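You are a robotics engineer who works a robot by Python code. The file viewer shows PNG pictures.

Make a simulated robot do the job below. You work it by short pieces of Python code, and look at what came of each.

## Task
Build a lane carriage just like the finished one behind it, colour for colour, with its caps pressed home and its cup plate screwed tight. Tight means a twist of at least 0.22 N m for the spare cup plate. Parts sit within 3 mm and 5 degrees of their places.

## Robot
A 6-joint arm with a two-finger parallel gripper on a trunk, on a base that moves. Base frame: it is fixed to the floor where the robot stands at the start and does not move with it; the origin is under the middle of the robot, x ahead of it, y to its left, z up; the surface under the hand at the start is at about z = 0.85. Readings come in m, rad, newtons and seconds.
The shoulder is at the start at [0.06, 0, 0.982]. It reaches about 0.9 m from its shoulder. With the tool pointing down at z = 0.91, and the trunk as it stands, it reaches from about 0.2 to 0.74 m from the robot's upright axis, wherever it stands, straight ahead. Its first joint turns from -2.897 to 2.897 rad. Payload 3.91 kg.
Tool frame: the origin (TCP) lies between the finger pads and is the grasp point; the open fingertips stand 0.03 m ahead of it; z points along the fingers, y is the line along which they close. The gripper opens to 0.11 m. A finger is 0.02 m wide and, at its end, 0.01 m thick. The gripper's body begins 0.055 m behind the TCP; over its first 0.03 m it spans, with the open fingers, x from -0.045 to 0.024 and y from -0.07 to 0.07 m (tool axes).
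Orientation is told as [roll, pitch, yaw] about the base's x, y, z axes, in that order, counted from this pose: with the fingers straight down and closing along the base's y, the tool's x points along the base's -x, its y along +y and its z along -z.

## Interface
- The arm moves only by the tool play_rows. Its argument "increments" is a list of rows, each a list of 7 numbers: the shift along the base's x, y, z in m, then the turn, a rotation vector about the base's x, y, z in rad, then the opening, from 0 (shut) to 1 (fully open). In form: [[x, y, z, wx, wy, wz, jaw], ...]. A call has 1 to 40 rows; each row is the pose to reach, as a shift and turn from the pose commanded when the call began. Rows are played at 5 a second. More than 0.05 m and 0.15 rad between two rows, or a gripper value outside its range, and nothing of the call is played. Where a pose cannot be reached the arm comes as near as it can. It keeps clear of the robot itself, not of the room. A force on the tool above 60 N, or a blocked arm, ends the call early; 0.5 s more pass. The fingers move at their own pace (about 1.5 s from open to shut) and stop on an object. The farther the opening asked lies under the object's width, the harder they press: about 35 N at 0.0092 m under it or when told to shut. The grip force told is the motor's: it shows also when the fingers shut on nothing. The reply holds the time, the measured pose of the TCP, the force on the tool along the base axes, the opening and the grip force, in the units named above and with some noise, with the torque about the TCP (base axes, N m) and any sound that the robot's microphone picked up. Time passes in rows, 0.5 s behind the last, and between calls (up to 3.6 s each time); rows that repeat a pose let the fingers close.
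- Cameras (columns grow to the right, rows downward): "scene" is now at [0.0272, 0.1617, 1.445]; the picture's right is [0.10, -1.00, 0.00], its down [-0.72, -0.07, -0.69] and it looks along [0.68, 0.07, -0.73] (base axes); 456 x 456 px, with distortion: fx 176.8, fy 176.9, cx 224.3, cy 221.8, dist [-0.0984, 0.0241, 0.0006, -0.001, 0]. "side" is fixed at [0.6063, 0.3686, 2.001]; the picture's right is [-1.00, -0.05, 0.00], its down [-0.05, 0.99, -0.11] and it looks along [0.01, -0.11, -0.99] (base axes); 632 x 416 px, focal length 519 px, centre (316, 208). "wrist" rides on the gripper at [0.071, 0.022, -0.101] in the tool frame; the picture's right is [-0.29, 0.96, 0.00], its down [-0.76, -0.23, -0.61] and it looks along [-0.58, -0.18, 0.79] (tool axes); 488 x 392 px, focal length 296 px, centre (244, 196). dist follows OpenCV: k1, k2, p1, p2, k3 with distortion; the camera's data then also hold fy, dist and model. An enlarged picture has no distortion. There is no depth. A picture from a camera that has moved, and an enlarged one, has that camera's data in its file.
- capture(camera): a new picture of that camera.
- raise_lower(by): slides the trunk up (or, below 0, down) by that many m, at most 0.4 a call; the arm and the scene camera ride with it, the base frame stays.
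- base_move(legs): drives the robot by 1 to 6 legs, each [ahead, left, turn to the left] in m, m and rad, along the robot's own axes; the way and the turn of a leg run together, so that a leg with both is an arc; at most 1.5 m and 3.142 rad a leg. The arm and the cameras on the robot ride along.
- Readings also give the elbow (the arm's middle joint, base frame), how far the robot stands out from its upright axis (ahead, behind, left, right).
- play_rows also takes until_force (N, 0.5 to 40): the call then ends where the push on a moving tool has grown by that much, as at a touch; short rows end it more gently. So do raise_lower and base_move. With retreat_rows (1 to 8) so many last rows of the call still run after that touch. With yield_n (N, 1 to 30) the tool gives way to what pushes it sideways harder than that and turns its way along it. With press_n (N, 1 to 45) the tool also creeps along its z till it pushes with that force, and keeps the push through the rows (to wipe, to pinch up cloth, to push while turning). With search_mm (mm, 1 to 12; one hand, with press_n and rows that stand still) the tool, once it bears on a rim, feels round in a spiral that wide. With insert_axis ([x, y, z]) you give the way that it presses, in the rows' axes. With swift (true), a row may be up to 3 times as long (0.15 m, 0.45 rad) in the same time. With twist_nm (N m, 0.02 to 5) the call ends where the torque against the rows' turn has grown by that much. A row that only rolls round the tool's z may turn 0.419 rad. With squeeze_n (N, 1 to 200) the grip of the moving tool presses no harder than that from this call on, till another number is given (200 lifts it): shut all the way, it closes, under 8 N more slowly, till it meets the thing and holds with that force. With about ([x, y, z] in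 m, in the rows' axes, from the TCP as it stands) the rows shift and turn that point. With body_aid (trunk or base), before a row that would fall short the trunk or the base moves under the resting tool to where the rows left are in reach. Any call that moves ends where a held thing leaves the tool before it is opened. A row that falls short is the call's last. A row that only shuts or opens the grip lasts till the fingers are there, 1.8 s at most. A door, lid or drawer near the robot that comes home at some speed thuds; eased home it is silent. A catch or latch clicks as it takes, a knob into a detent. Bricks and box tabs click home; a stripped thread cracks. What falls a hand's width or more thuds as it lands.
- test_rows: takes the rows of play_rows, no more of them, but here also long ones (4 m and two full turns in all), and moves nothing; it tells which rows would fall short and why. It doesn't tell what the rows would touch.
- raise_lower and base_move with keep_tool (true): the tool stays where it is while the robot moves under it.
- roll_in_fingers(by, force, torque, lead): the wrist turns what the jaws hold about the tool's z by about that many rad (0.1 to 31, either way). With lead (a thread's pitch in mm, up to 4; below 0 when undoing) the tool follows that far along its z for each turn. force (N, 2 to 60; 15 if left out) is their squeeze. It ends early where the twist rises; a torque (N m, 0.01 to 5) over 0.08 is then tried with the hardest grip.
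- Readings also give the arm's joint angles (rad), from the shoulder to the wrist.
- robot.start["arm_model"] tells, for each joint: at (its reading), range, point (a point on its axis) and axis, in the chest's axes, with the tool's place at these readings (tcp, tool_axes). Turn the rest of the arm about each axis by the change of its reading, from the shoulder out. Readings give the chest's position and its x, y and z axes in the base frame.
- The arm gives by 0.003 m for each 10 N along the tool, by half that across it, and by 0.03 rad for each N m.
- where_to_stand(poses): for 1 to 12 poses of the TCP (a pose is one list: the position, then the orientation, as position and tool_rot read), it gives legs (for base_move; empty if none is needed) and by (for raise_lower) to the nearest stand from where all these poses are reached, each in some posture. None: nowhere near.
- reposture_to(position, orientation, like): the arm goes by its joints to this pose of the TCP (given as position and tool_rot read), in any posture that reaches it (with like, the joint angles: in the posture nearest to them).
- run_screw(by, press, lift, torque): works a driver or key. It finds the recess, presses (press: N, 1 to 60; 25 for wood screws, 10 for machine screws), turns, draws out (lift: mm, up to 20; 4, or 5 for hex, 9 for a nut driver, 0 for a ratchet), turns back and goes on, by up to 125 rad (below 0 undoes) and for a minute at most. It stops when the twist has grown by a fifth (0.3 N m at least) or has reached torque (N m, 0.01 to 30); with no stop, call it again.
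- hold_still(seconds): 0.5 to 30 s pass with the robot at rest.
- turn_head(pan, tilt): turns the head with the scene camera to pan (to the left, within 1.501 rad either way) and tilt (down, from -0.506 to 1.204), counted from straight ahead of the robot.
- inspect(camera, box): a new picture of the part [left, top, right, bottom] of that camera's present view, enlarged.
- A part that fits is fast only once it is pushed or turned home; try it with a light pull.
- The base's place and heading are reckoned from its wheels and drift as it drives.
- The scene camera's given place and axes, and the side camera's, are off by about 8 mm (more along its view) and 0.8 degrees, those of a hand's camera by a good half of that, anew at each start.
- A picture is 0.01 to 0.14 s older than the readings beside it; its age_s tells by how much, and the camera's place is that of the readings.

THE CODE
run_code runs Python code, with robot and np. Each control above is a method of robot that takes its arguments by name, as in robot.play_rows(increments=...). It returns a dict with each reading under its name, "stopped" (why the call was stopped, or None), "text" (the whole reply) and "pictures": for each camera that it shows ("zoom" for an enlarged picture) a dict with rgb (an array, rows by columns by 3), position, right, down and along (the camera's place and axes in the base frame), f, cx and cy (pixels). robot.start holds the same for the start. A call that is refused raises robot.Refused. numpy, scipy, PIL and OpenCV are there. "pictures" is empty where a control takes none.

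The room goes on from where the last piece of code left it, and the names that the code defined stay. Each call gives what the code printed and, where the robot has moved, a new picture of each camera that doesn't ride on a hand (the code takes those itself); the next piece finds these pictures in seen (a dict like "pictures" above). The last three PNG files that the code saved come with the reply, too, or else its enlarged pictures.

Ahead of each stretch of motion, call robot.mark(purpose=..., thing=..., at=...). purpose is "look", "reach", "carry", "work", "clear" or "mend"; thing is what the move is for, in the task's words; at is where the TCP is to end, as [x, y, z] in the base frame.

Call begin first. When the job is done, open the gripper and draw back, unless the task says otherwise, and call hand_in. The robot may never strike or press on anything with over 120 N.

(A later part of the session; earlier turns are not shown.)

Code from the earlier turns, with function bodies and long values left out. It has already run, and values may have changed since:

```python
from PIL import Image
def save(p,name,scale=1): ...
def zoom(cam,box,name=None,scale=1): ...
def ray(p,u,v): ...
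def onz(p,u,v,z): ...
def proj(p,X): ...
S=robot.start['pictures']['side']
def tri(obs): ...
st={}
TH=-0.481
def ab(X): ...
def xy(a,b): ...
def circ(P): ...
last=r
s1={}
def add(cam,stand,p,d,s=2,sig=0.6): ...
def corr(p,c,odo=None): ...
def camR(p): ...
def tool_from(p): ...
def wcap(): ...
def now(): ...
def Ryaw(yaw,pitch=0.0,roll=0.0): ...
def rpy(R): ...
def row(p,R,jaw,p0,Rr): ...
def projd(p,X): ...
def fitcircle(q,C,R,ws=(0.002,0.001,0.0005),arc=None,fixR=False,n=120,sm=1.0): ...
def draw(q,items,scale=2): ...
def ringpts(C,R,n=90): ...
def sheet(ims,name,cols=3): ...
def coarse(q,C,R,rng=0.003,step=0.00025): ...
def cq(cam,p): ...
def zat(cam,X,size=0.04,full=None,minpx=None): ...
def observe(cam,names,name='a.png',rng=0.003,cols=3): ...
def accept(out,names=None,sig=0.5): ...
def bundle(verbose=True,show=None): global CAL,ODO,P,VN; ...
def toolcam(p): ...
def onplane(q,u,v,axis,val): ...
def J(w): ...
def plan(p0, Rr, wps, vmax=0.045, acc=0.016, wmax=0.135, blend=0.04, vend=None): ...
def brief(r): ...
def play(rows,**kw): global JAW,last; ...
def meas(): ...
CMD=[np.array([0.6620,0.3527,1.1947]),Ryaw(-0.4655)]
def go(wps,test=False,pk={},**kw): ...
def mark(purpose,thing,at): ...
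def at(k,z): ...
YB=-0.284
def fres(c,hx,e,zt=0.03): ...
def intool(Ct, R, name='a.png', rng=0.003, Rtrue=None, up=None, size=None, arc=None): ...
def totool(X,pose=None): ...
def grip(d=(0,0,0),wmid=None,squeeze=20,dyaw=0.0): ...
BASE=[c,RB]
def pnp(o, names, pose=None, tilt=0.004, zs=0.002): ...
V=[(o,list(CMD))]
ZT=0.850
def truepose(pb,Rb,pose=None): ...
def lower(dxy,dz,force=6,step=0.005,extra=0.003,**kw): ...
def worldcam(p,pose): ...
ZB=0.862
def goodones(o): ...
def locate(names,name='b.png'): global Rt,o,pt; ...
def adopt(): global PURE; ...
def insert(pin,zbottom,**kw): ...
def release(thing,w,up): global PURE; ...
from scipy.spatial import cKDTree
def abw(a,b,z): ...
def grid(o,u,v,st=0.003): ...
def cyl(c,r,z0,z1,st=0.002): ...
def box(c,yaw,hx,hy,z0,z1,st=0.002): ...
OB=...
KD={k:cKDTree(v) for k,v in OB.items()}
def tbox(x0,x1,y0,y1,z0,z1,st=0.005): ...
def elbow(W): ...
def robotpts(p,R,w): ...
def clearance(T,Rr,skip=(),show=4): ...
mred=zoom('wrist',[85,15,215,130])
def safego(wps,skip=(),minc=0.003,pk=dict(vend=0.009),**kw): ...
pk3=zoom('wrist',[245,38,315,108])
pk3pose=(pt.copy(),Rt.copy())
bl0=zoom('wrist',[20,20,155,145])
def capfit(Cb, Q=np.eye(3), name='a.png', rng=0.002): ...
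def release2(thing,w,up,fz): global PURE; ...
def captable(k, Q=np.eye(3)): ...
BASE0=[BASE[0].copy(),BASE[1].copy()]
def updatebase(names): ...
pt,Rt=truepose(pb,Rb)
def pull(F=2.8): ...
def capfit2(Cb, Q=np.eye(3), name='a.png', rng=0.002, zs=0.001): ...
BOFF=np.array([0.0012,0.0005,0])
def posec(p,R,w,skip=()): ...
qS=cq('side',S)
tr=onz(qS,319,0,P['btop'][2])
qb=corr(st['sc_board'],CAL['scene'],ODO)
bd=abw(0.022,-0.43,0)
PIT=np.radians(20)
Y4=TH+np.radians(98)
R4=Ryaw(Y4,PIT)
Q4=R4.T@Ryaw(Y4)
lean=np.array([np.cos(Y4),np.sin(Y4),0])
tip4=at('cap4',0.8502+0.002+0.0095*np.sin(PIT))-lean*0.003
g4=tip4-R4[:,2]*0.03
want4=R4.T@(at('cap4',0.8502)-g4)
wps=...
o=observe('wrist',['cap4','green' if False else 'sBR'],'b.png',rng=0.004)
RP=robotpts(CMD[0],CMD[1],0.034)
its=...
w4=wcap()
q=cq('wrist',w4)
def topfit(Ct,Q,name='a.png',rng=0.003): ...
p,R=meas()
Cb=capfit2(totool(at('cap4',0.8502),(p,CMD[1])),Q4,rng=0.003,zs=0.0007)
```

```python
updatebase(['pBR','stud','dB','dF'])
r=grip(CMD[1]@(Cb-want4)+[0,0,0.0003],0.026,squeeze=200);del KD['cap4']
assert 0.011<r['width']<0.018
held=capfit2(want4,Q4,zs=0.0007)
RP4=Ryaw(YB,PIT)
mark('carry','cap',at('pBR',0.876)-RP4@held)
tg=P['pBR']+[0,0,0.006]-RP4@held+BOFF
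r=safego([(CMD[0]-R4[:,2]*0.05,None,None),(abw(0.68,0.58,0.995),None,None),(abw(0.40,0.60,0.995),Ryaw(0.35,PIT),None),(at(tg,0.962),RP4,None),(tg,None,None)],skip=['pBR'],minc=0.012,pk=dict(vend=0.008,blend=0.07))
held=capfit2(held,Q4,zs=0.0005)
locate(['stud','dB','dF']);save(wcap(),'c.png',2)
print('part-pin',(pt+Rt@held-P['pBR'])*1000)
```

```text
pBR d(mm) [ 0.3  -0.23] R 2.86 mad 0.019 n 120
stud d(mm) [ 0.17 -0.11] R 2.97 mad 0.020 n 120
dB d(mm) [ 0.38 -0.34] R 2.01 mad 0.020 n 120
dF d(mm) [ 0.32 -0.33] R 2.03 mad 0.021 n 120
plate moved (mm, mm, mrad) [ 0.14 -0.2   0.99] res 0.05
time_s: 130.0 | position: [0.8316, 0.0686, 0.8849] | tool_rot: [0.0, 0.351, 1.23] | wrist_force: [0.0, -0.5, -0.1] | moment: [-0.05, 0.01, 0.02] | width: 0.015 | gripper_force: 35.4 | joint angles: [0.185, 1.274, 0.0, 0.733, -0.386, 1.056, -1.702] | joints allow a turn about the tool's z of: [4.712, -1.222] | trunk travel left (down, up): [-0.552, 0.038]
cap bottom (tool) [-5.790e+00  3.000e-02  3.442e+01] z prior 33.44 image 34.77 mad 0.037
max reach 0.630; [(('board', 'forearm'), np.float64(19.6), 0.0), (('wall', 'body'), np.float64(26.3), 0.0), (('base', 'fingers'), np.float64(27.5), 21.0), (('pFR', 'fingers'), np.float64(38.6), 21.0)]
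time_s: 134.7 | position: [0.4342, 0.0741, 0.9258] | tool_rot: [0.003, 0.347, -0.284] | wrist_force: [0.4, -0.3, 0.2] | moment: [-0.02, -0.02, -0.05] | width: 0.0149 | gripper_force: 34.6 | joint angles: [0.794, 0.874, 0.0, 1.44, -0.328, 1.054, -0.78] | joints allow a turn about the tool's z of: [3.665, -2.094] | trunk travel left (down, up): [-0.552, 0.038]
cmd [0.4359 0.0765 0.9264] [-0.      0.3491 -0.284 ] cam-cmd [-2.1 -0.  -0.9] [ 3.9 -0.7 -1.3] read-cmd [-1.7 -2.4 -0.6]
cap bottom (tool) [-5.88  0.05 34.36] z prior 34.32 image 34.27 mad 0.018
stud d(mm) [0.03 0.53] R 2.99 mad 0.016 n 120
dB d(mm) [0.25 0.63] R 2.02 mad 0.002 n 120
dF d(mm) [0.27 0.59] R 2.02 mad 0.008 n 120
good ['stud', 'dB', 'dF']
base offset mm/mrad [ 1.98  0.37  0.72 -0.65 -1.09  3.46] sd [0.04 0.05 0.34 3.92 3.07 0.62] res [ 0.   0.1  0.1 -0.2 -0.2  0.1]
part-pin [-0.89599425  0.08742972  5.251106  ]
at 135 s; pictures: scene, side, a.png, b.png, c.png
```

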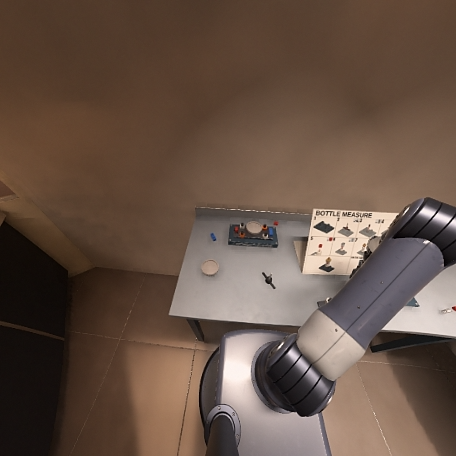

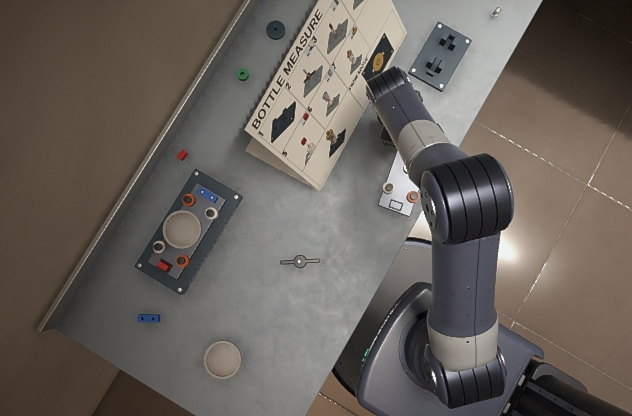

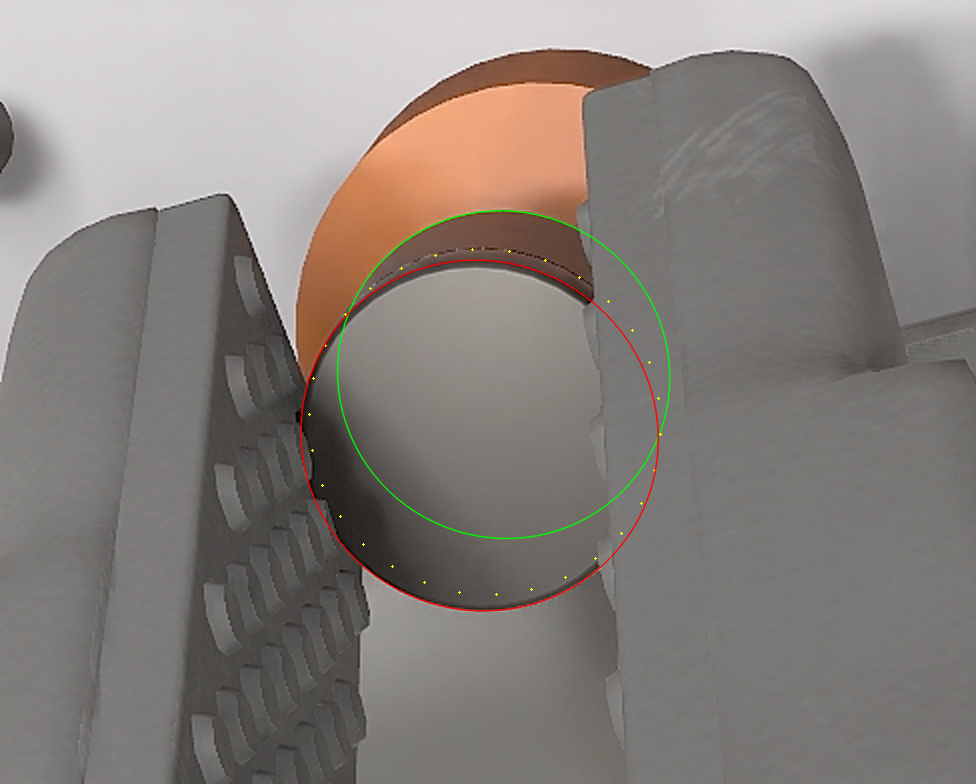

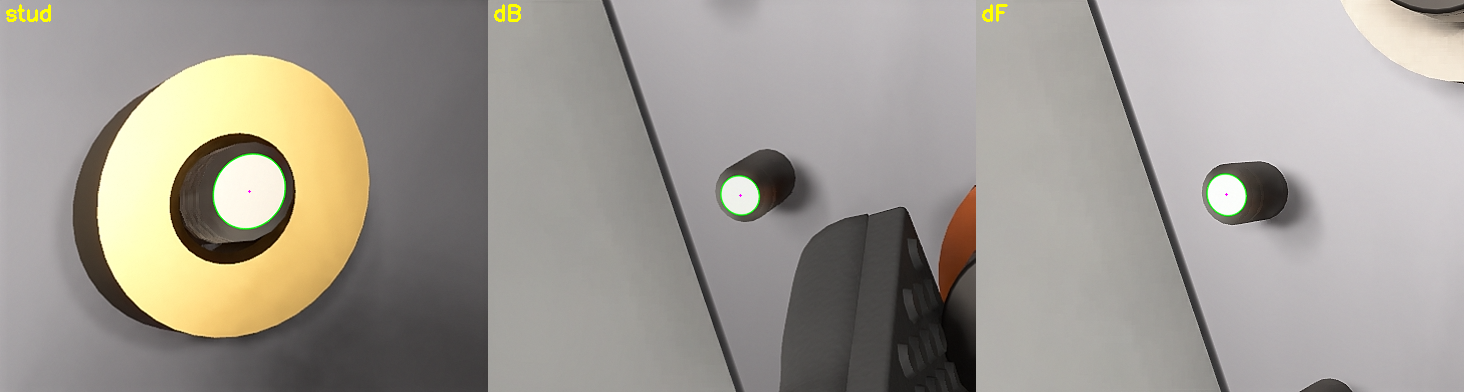

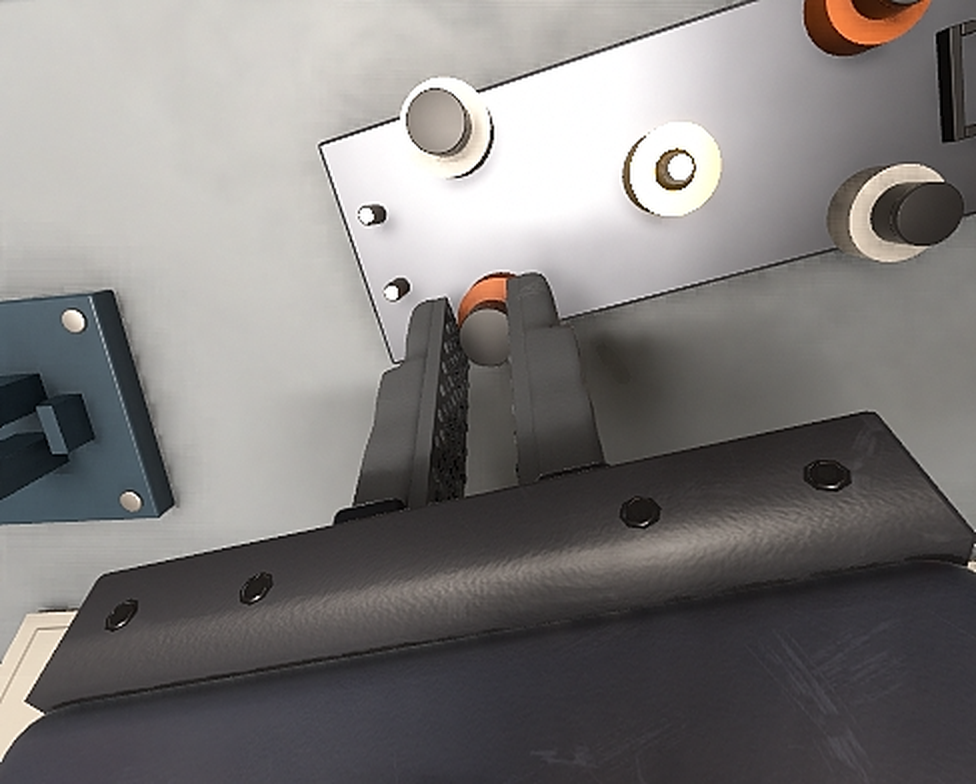

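```python
r=insert('pBR',0.876,force=7,step=0.003,extra=0.003)
held=capfit2(held,Q4,zs=0.0005)
locate(['stud','dB','dF'])
d=(pt+Rt@held-P['pBR'])*1000;print('part-pin',d)
assert d[2]<-7
adopt();mark('work','cap',CMD[0])
AX=Ryaw(YB,np.radians(7))[:,2]
r=play([[0]*7]*5,press_n=24,insert_axis=[float(v) for v in AX])
held2=capfit2(held,Q4,zs=0.002)
locate(['stud','dB','dF']);save(wcap(),'c.png',2)
print('part-pin',(pt+Rt@held2-P['pBR'])*1000)
```

```text
time_s: 136.9 | position: [0.4343, 0.0743, 0.9132] | tool_rot: [0.004, 0.35, -0.283] | wrist_force: [-0.5, 1.4, 3.1] | moment: [0.05, 0.08, 0.01] | width: 0.0149 | gripper_force: 34.9 | joint angles: [0.791, 0.906, 0.0, 1.435, -0.333, 1.031, -0.768] | joints allow a turn about the tool's z of: [3.665, -2.094] | trunk travel left (down, up): [-0.552, 0.038] | stopped in row 8: the force on the tool changed by as much as was asked; the commanded pose now lies on the row's line, as far along as the tool got
stopped: stopped in row 8: the force on the tool changed by as much as was asked; the commanded pose now lies on the row's line, as far along as the tool got | went down 13.0 of 15.3 mm xy dev [ 0.1 -0.9  0. ]
cap bottom (tool) [-5.88  0.06 34.38] z prior 34.30 image 34.34 mad 0.015
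stud d(mm) [-0.05  0.24] R 2.99 mad 0.015 n 120
dB d(mm) [0.01 0.19] R 2.02 mad 0.003 n 120
dF d(mm) [-0.02  0.16] R 2.03 mad 0.003 n 120
good ['stud', 'dB', 'dF']
base offset mm/mrad [-0.73  0.13  0.76 -0.46  0.04  3.23] sd [0.04 0.06 0.32 3.88 2.9  0.59] res [ 0.1 -0.  -0.1 -0.3  0.   0.3]
part-pin [ 0.52720924 -0.15518881 -8.58049306]
time_s: 138.1 | position: [0.4364, 0.0741, 0.9104] | tool_rot: [0.001, 0.353, -0.283] | wrist_force: [-1.0, 2.6, 25.8] | mean force: [-1.67, 2.49, 18.47] | moment: [0.11, 0.17, -0.05] | width: 0.0149 | gripper_force: 34.9 | joint angles: [0.791, 0.913, 0.0, 1.431, -0.339, 1.03, -0.763] | joints allow a turn about the tool's z of: [3.665, -2.269] | trunk travel left (down, up): [-0.552, 0.038] | heard: snap
cap bottom (tool) [-5.91  0.05 34.39] z prior 34.32 image 34.34 mad 0.014
stud d(mm) [-0.04 -0.38] R 3.01 mad 0.016 n 120
dB d(mm) [ 0.08 -1.17] R 2.03 mad 0.001 n 120
dF d(mm) [-0.14 -1.19] R 2.05 mad 0.015 n 120
good ['stud', 'dB', 'dF']
base offset mm/mrad [ 0.24 -0.15  1.05 -1.1  -2.18  4.  ] sd [0.04 0.06 0.34 4.06 3.26 0.64] res [ 0.1  0.1  0.3 -0.3 -0.3  0.2]
part-pin [ 0.02305318 -0.05579544 -9.74687729]
at 138 s; pictures: scene, side, a.png, b.png, c.png
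```

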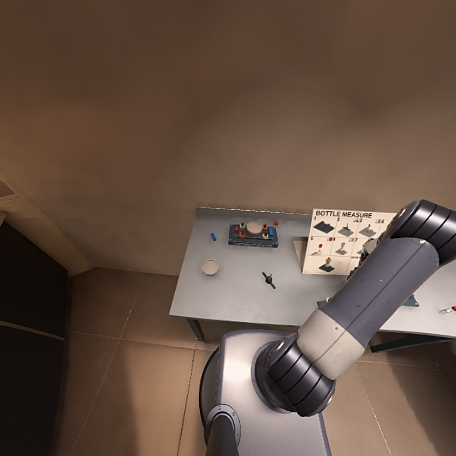

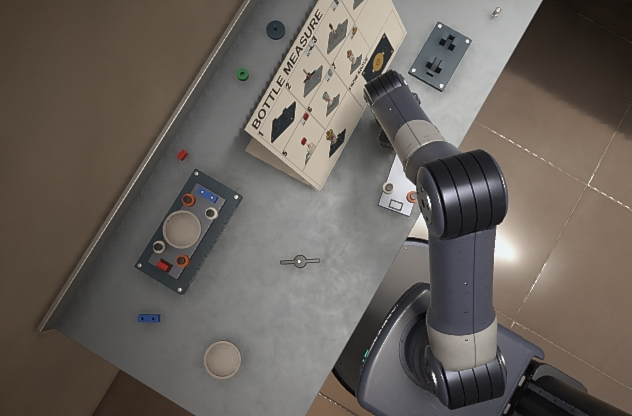

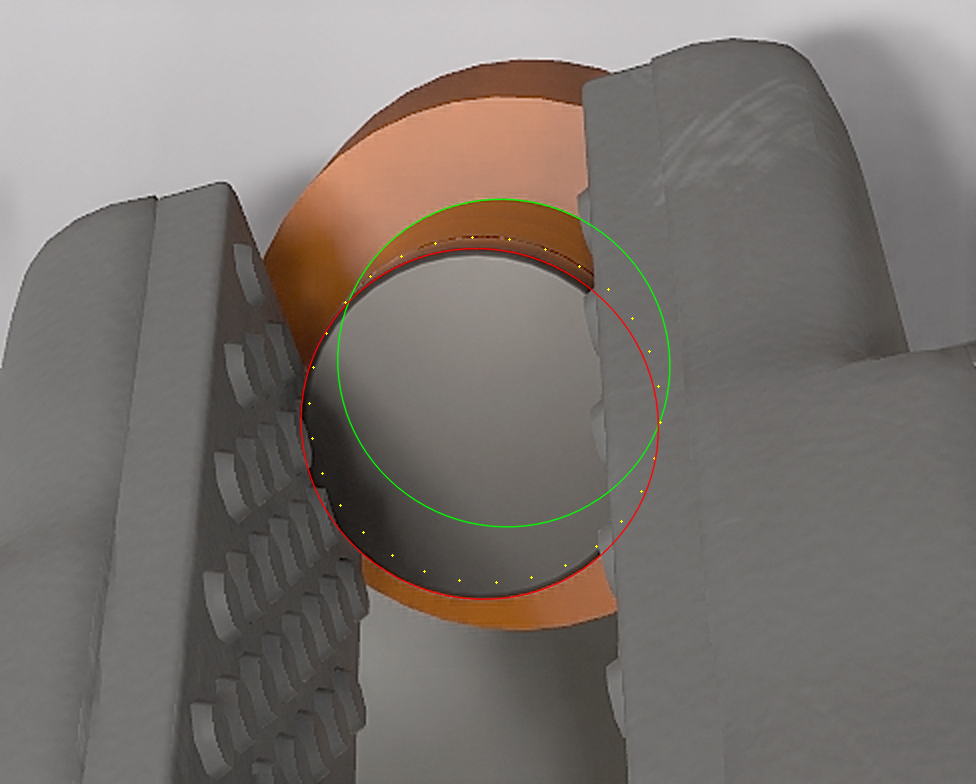

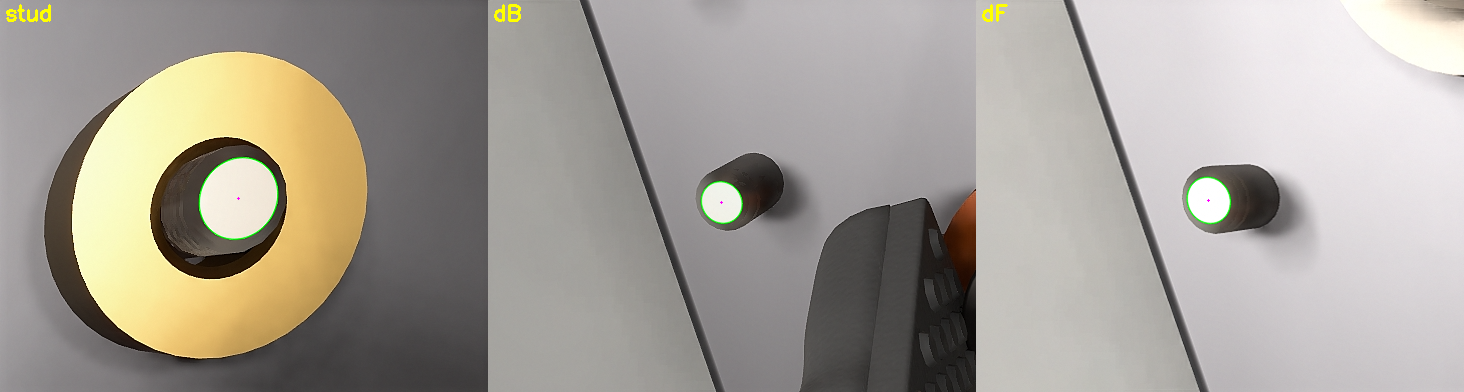

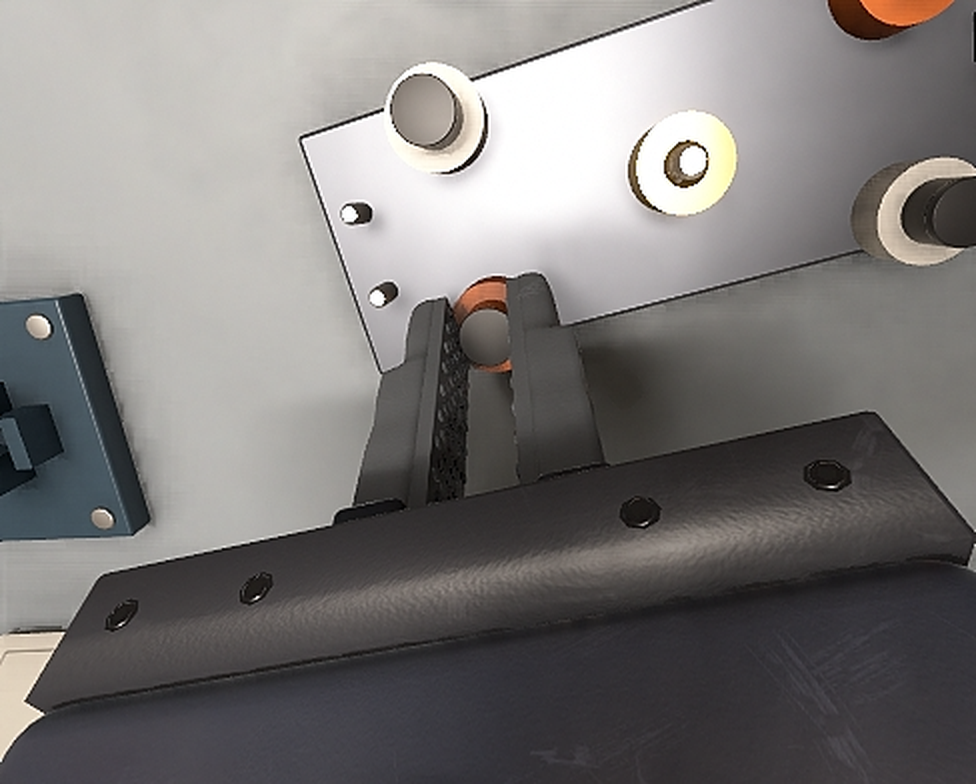

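```python
def pull(F=2.8,ax=np.array([0,0,-1.]),k=3400):
    dz=(last['wrist_force'][2]-2.5)/k
    r=play([np.r_[-ax*dz*t,0,0,0,0] for t in (0.6,1.0,1.0)])
    dz=(r['wrist_force'][2]+F)/k
    return play([np.r_[-ax*dz*t,0,0,0,0] for t in (0.6,1.0,1.0)])
z0=pt[2];r=pull(3.0,AX)
locate(['stud','dB','dF']);print('tool rose',(pt[2]-z0)*1000)
save(bl0,'a.png',2);save(np.uint8(255*(pk3['rgb']/255)**0.7),'b.png',2);save(mred,'c.png',2)
```

```text
time_s: 138.7 | position: [0.4363, 0.074, 0.9104] | tool_rot: [0.004, 0.349, -0.283] | wrist_force: [-0.6, 1.0, 6.3] | moment: [0.04, 0.11, -0.04] | width: 0.0147 | gripper_force: 34.7 | joint angles: [0.791, 0.908, 0.0, 1.435, -0.335, 1.03, -0.764] | joints allow a turn about the tool's z of: [3.665, -2.269] | trunk travel left (down, up): [-0.552, 0.038]
time_s: 139.4 | position: [0.4363, 0.074, 0.9104] | tool_rot: [0.006, 0.351, -0.283] | wrist_force: [-3.7, 1.6, -0.8] | moment: [0.0, 0.06, 0.0] | width: 0.0147 | gripper_force: 35.4 | joint angles: [0.791, 0.908, 0.0, 1.435, -0.335, 1.031, -0.764] | joints allow a turn about the tool's z of: [3.665, -2.094] | trunk travel left (down, up): [-0.552, 0.038]
stud d(mm) [0.33 0.03] R 3.00 mad 0.016 n 120
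dB d(mm) [ 0.58 -0.27] R 2.02 mad 0.002 n 120
dF d(mm) [ 0.48 -0.35] R 2.04 mad 0.002 n 120
good ['stud', 'dB', 'dF']
base offset mm/mrad [ 0.17 -0.2   1.17 -0.91 -1.18  5.08] sd [0.04 0.06 0.33 3.99 3.   0.61] res [ 0.1  0.   0.1 -0.3 -0.2  0.3]
tool rose -0.08210635859817739
at 139 s; pictures: scene, side, a.png, b.png, c.png
```

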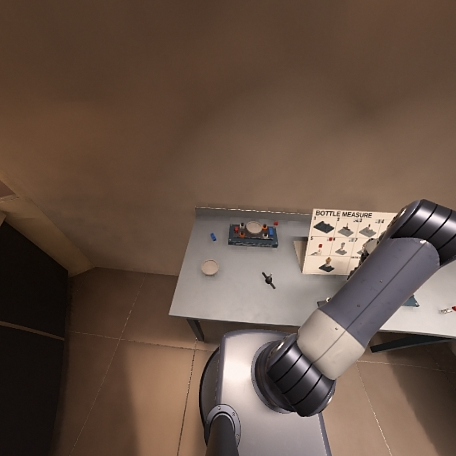

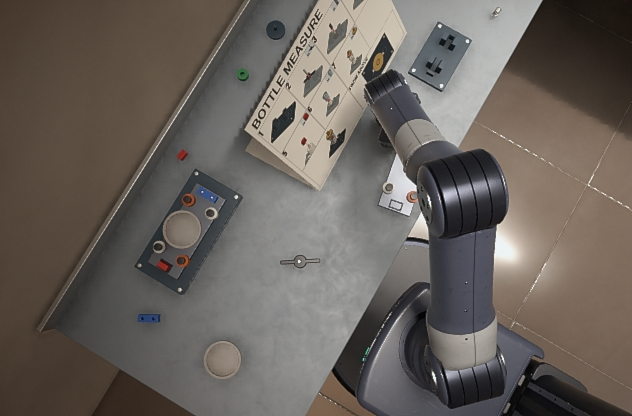

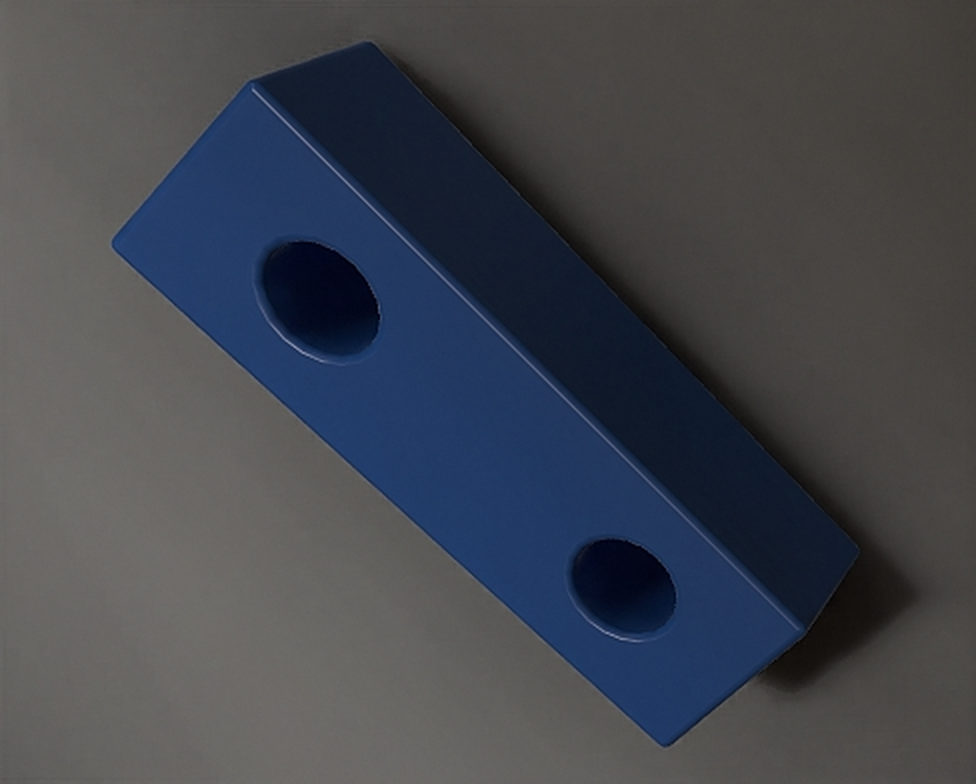

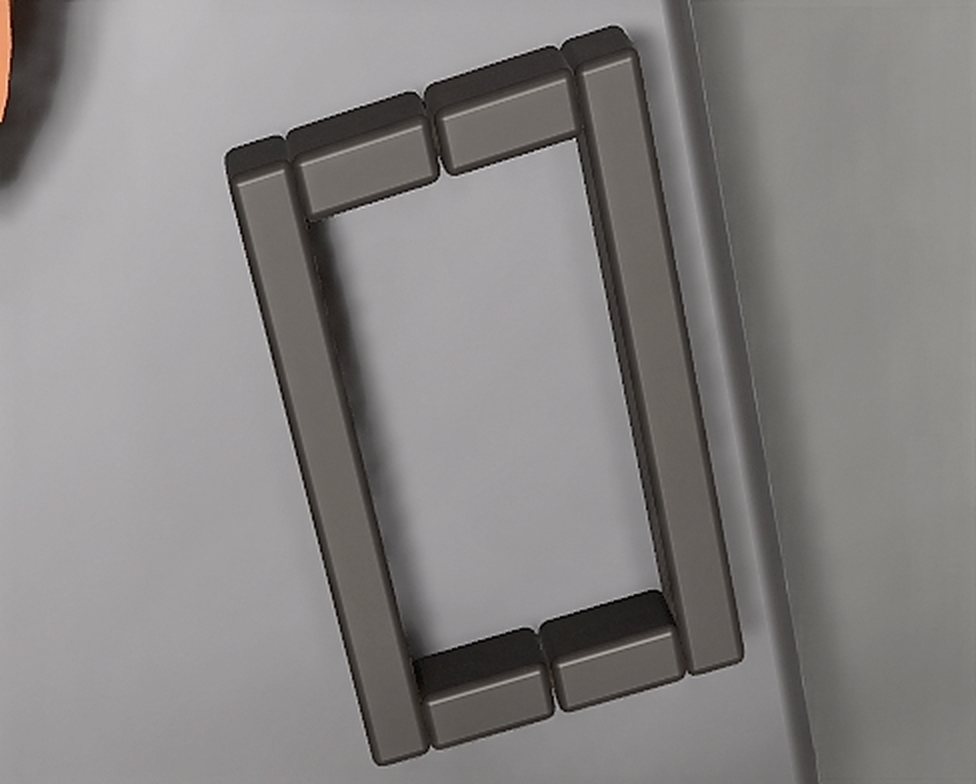

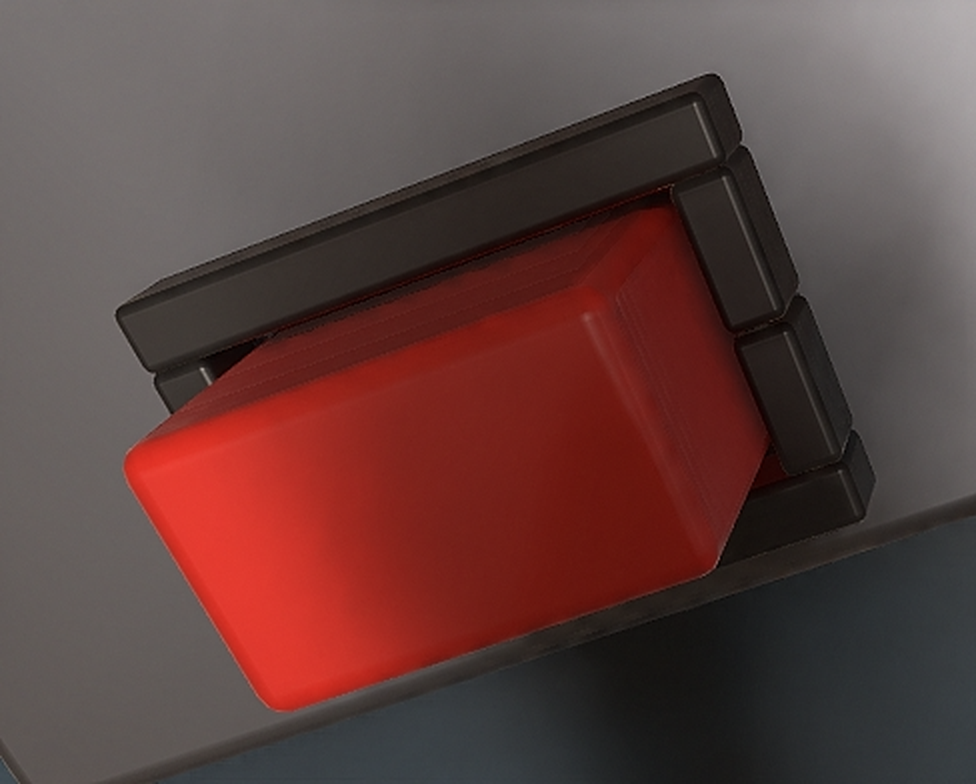

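```python
r=play([[-0.0003,0.0001,0.0008,0,0,0,0]]*2)
locate(['stud','dB','dF']);print('tool rose',(pt[2]-z0)*1000)
q=cq('wrist',bl0);c=np.array([onz(q,u/2,v/2,0.8665) for u,v in [(109,245),(252,80),(806,631),(666,750)]]);print('blue',np.linalg.norm(c-np.roll(c,1,0),axis=1)*1000,c.mean(0),np.arctan2(*(c[3]+c[2]-c[0]-c[1])[[1,0]]))
for h in (0.014,0.016,0.018): print(h,(onz(q,372/2,38/2,0.8665-h)-c[1])*1000,(onz(q,861/2,550/2,0.8665-h)-c[2])*1000)
q=worldcam(pk3,pk3pose)
def tobase0(X): return (BASE0[1].T@(X-BASE0[0])*1000).round(2)
print('pocket foot',[tobase0(onz(q,u/2,v/2,ZB)) for u,v in [(222,151),(624,22),(413,660),(660,588),(578,139)]])
for h in (0.004,0.005,0.006): print(h,[tobase0(onz(q,u/2,v/2,ZB+h))[:2] for u,v in [(230,180),(636,48),(376,768),(745,660),(308,222),(584,137),(423,695),(676,621)]])
q=cq('wrist',mred)
for zt in (0.912,0.914):
    c=np.array([onz(q,u/2,v/2,zt) for u,v in [(120,455),(600,283),(718,574),(268,718)]]);print('red',zt,np.linalg.norm(c-np.roll(c,1,0),axis=1)*1000)
zr=zat('side',P['red'],0.05);zr2=corr(s1['sc_model'],CAL['scene'])
save(zr['rgb'][138:278,246:386],'a.png',6);save(s1['sc_model']['rgb'][150:220,360:430],'b.png',12)
```

```text
time_s: 139.9 | position: [0.4362, 0.074, 0.9104] | tool_rot: [0.003, 0.348, -0.282] | wrist_force: [-0.4, 1.2, -4.7] | moment: [-0.01, 0.05, -0.01] | width: 0.0147 | gripper_force: 34.8 | joint angles: [0.792, 0.906, 0.0, 1.438, -0.333, 1.028, -0.766] | joints allow a turn about the tool's z of: [3.665, -2.094] | trunk travel left (down, up): [-0.552, 0.038]
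stud d(mm) [-0.27 -0.25] R 3.00 mad 0.016 n 120
dB d(mm) [-0.1  -0.73] R 2.03 mad 0.001 n 120
dF d(mm) [-0.22 -0.74] R 2.03 mad 0.014 n 120
good ['stud', 'dB', 'dF']
base offset mm/mrad [ 0.22 -0.2   1.27 -0.71 -1.27  4.42] sd [0.04 0.06 0.33 3.93 3.04 0.61] res [-0.   0.1  0.2 -0.  -0.2 -0. ]
tool rose -0.1695814484490299
blue [44.25402504 15.87839315 44.03383338 15.81714772] [0.96377198 0.50520984 0.8665    ] 0.05143155346668943
0.014 [  0.28459802   1.00778748 -14.        ] [ -0.20830123   0.87820226 -14.        ]
0.016 [-4.09555155e-02  9.90293320e-03 -1.60000000e+01] [  0.0766676   -0.09015587 -16.        ]
0.018 [ -0.36650905  -0.98798161 -18.        ] [  0.36163642  -1.058514   -18.        ]
pocket foot [array([-14.65,  77.3 , -24.03]), array([-14.63,  96.65, -24.03]), array([ 11.63,  80.52, -24.03]), array([ 11.65,  93.51, -24.03]), array([-10.33,  93.62, -24.03])]
0.004 [array([-14.19,  77.38]), array([-14.26,  96.57]), array([15.1 , 77.39]), array([15.01, 96.66]), array([-11.38,  80.42]), array([-11.28,  93.57]), array([12.07, 80.58]), array([12.05, 93.65])]
0.005 [array([-14.41,  77.39]), array([-14.48,  96.47]), array([14.71, 77.4 ]), array([14.62, 96.56]), array([-11.62,  80.42]), array([-11.51,  93.48]), array([11.7 , 80.57]), array([11.68, 93.57])]
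0.006 [array([-14.62,  77.4 ]), array([-14.7 ,  96.37]), array([14.31, 77.41]), array([14.23, 96.46]), array([-11.85,  80.41]), array([-11.75,  93.4 ]), array([11.32, 80.56]), array([11.3 , 93.48])]
red 0.912 [11.59602151 21.30464517 11.70964006 21.36102925]
red 0.914 [11.31941018 20.79644448 11.43031848 20.85148357]
at 140 s; pictures: scene, side, a.png, b.png
```

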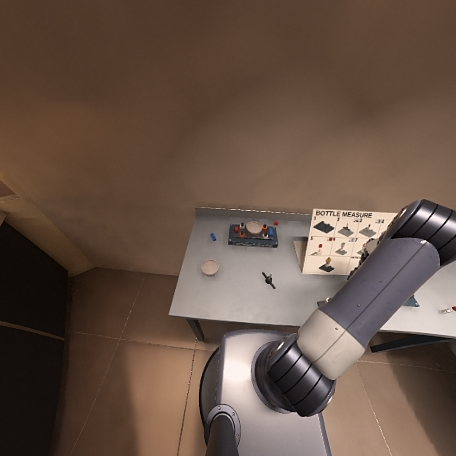

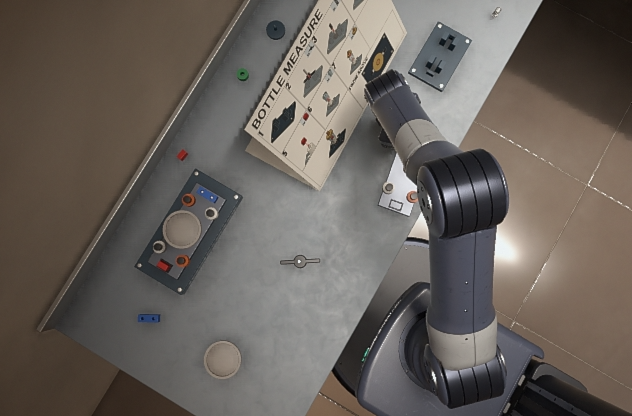

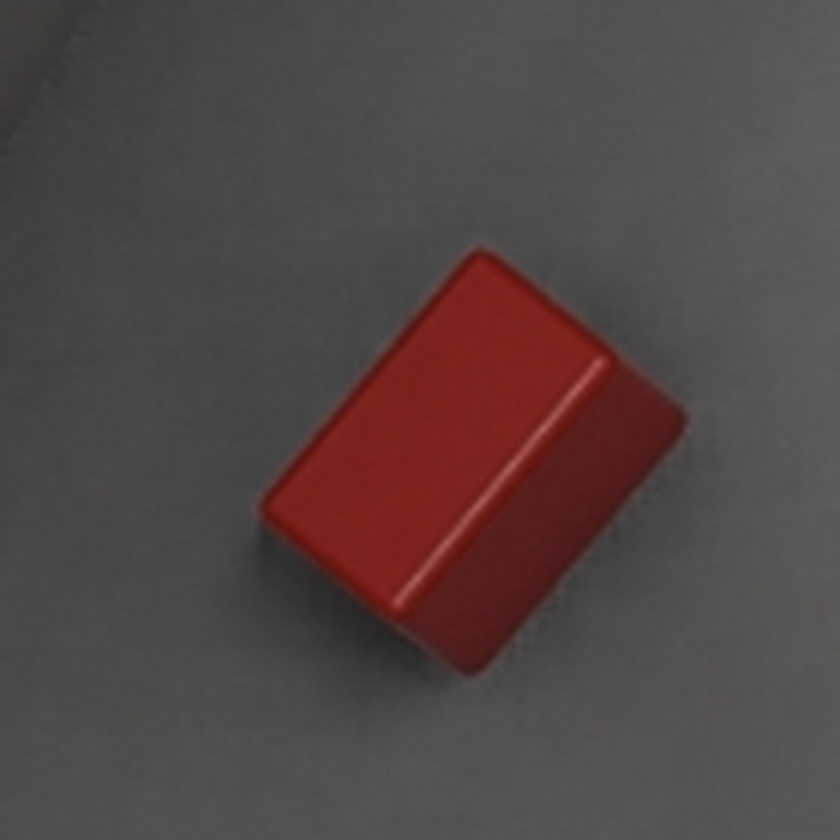

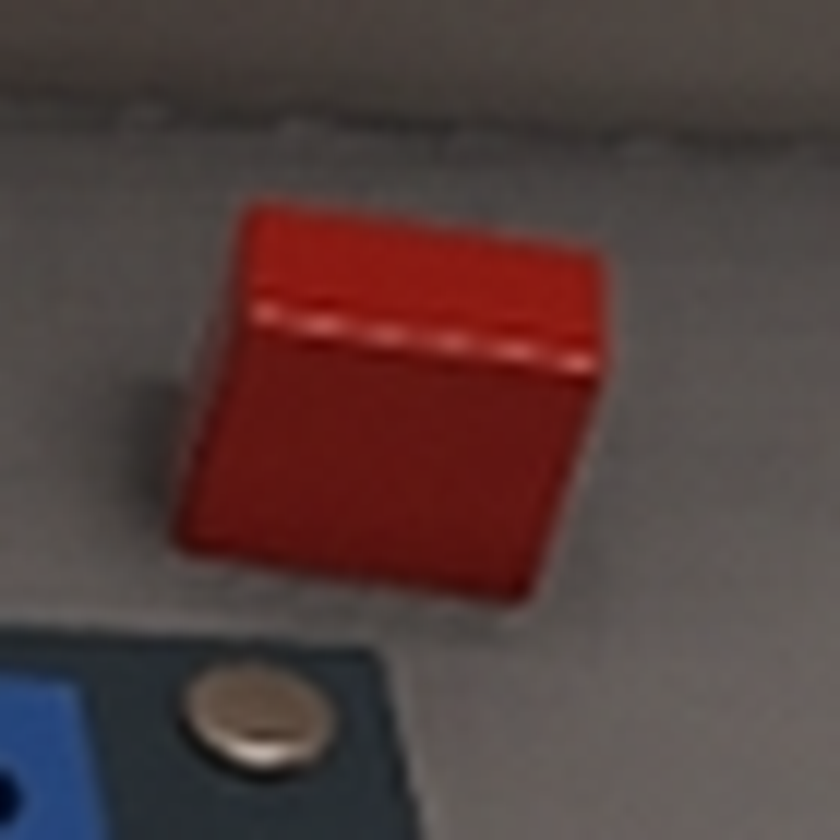

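```python
def capfar(q,C):
    a0=np.arctan2(*(q['position']-C)[[1,0]])+np.pi
    return fitcircle(q,C,0.008,ws=(0.0007,0.0004),arc=[(a0-1.4,a0+1.4)],fixR=True)
def refinecaps(o):
    for k in list(o):
        if k in ('cFL','cFR','cBL','cBR'):
            cam,p,u,v,f=o[k];q=cq(cam,p);g=capfar(q,f['C'])
            if g is None or f['mad']>1e-4: del o[k];continue
            g['mad']=max(g['mad'],3.5e-5);o[k]=(cam,p,*proj(q,g['C']),g)
    return o
oo=refinecaps(observe('wrist',['cFR','cBL'],'b.png'))
for k in oo:
    q=worldcam(oo[k][1],(pt,Rt));print(k,[(BASE[1].T@(onz(q,*oo[k][2:4],BASE[0][2]+h)-BASE[0])*1000).round(2) for h in (0.0028,0.0033,0.0038)])
ov,pv=[v for v in V if 'cFR' in v[0]][0];ov=refinecaps(dict(ov));pp=truepose(*pnp(ov,['stud','pBR','dB','dF'],pv),pv)
q=worldcam(ov['cFR'][1],pp);print([(BASE[1].T@(onz(q,*ov['cFR'][2:4],BASE[0][2]+h)-BASE[0])*1000).round(2) for h in (0.0028,0.0033,0.0038)])
r=release2('cap',0.026,0.95,-2.0)
P['blue']=np.array([0.9639,0.5055,0.8663]);RBL=Ryaw(0.051)
mark('reach','blue bar',at('blue',ZT+0.034))
r=safego([(at(CMD[0],0.97),None,None),(abw(0.35,0.55,0.985),Ryaw(-0.15,0.1),None),(at('blue',0.975),RBL,J(0.034)),(at('blue',ZT+0.037),None,None)],skip=['pBR'],minc=0.005,pk=dict(vend=0.008))
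o=observe('wrist',['bh1','bh2'],'b.png')
updatebase(['stud','dB','dF'])
save(wcap(),'c.png',2);zb_=zoom('wrist',[190,100,300,210],'a.png',2)
```

```text
cFR d(mm) [-0.62 -0.72] R 7.91 mad 0.049 n 120
cBL d(mm) [0.1  0.59] R 8.06 mad 0.045 n 64
cFR [array([-28.61, -58.03,   2.8 ]), array([-28.52, -57.95,   3.3 ]), array([-28.43, -57.88,   3.8 ])]
cBL [array([28.5 , 57.96,  2.8 ]), array([28.4 , 57.66,  3.3 ]), array([28.3 , 57.35,  3.8 ])]
base offset mm/mrad [ 1.25  0.22  0.82 -3.07  0.31  2.92] sd [0.16 0.21 0.27 1.37 1.45 1.1 ] res [-0.   0.1  0.  -0.1  0.2  0.1 -0.1 -0.2]
[array([-28.14, -58.6 ,   2.8 ]), array([-28.42, -58.12,   3.3 ]), array([-28.7 , -57.63,   3.8 ])]
time_s: 141.4 | position: [0.4364, 0.074, 0.9104] | tool_rot: [0.001, 0.351, -0.283] | wrist_force: [-0.1, 0.7, -0.2] | mean force: [-0.65, -0.25, -0.8] | moment: [0.0, 0.02, 0.0] | width: 0.0254 | gripper_force: 0.1 | joint angles: [0.791, 0.906, 0.0, 1.438, -0.337, 1.026, -0.763] | joints allow a turn about the tool's z of: [3.665, -2.094] | trunk travel left (down, up): [-0.552, 0.038]
meas-cmd [-1.3 -1.7 -0.3]
max reach 0.612; [(('blue', 'fingers'), np.float64(8.2), 21.5), (('base', 'fingers'), np.float64(21.2), 0.0), (('plunger', 'fingers'), np.float64(34.9), 9.5), (('pFR', 'fingers'), np.float64(39.3), 0.0)]
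time_s: 147.1 | position: [0.9627, 0.5019, 0.8873] | tool_rot: [0.001, 0.002, 0.047] | wrist_force: [0.6, -0.3, 0.2] | moment: [0.03, 0.03, -0.01] | width: 0.0346 | gripper_force: 0.0 | joint angles: [-0.438, 1.185, 0.0, 0.871, 0.002, 1.086, -0.077] | joints allow a turn about the tool's z of: [2.967, -2.793] | trunk travel left (down, up): [-0.552, 0.038]
cmd [0.9639 0.5055 0.887 ] [-0.     0.     0.051] cam-cmd [-1.6 -2.4  0.8] [ 2.3  3.8 -3.4] read-cmd [-1.2 -3.6  0.3]
bh1 d(mm) [-0.11 -1.43] R 3.41 mad 0.024 n 117
bh2 d(mm) [ 0.21 -1.45] R 3.50 mad 0.030 n 120
stud d(mm) [ 0.38 -0.17] R 2.98 mad 0.031 n 120
dB d(mm) [ 0.58 -0.38] R 1.99 mad 0.018 n 120
dF d(mm) [ 0.56 -0.36] R 2.05 mad 0.019 n 120
plate moved (mm, mm, mrad) [ 0.23 -0.23  1.81] res 0.03
at 147 s; pictures: scene, side, d.png, c.png, a.png
```

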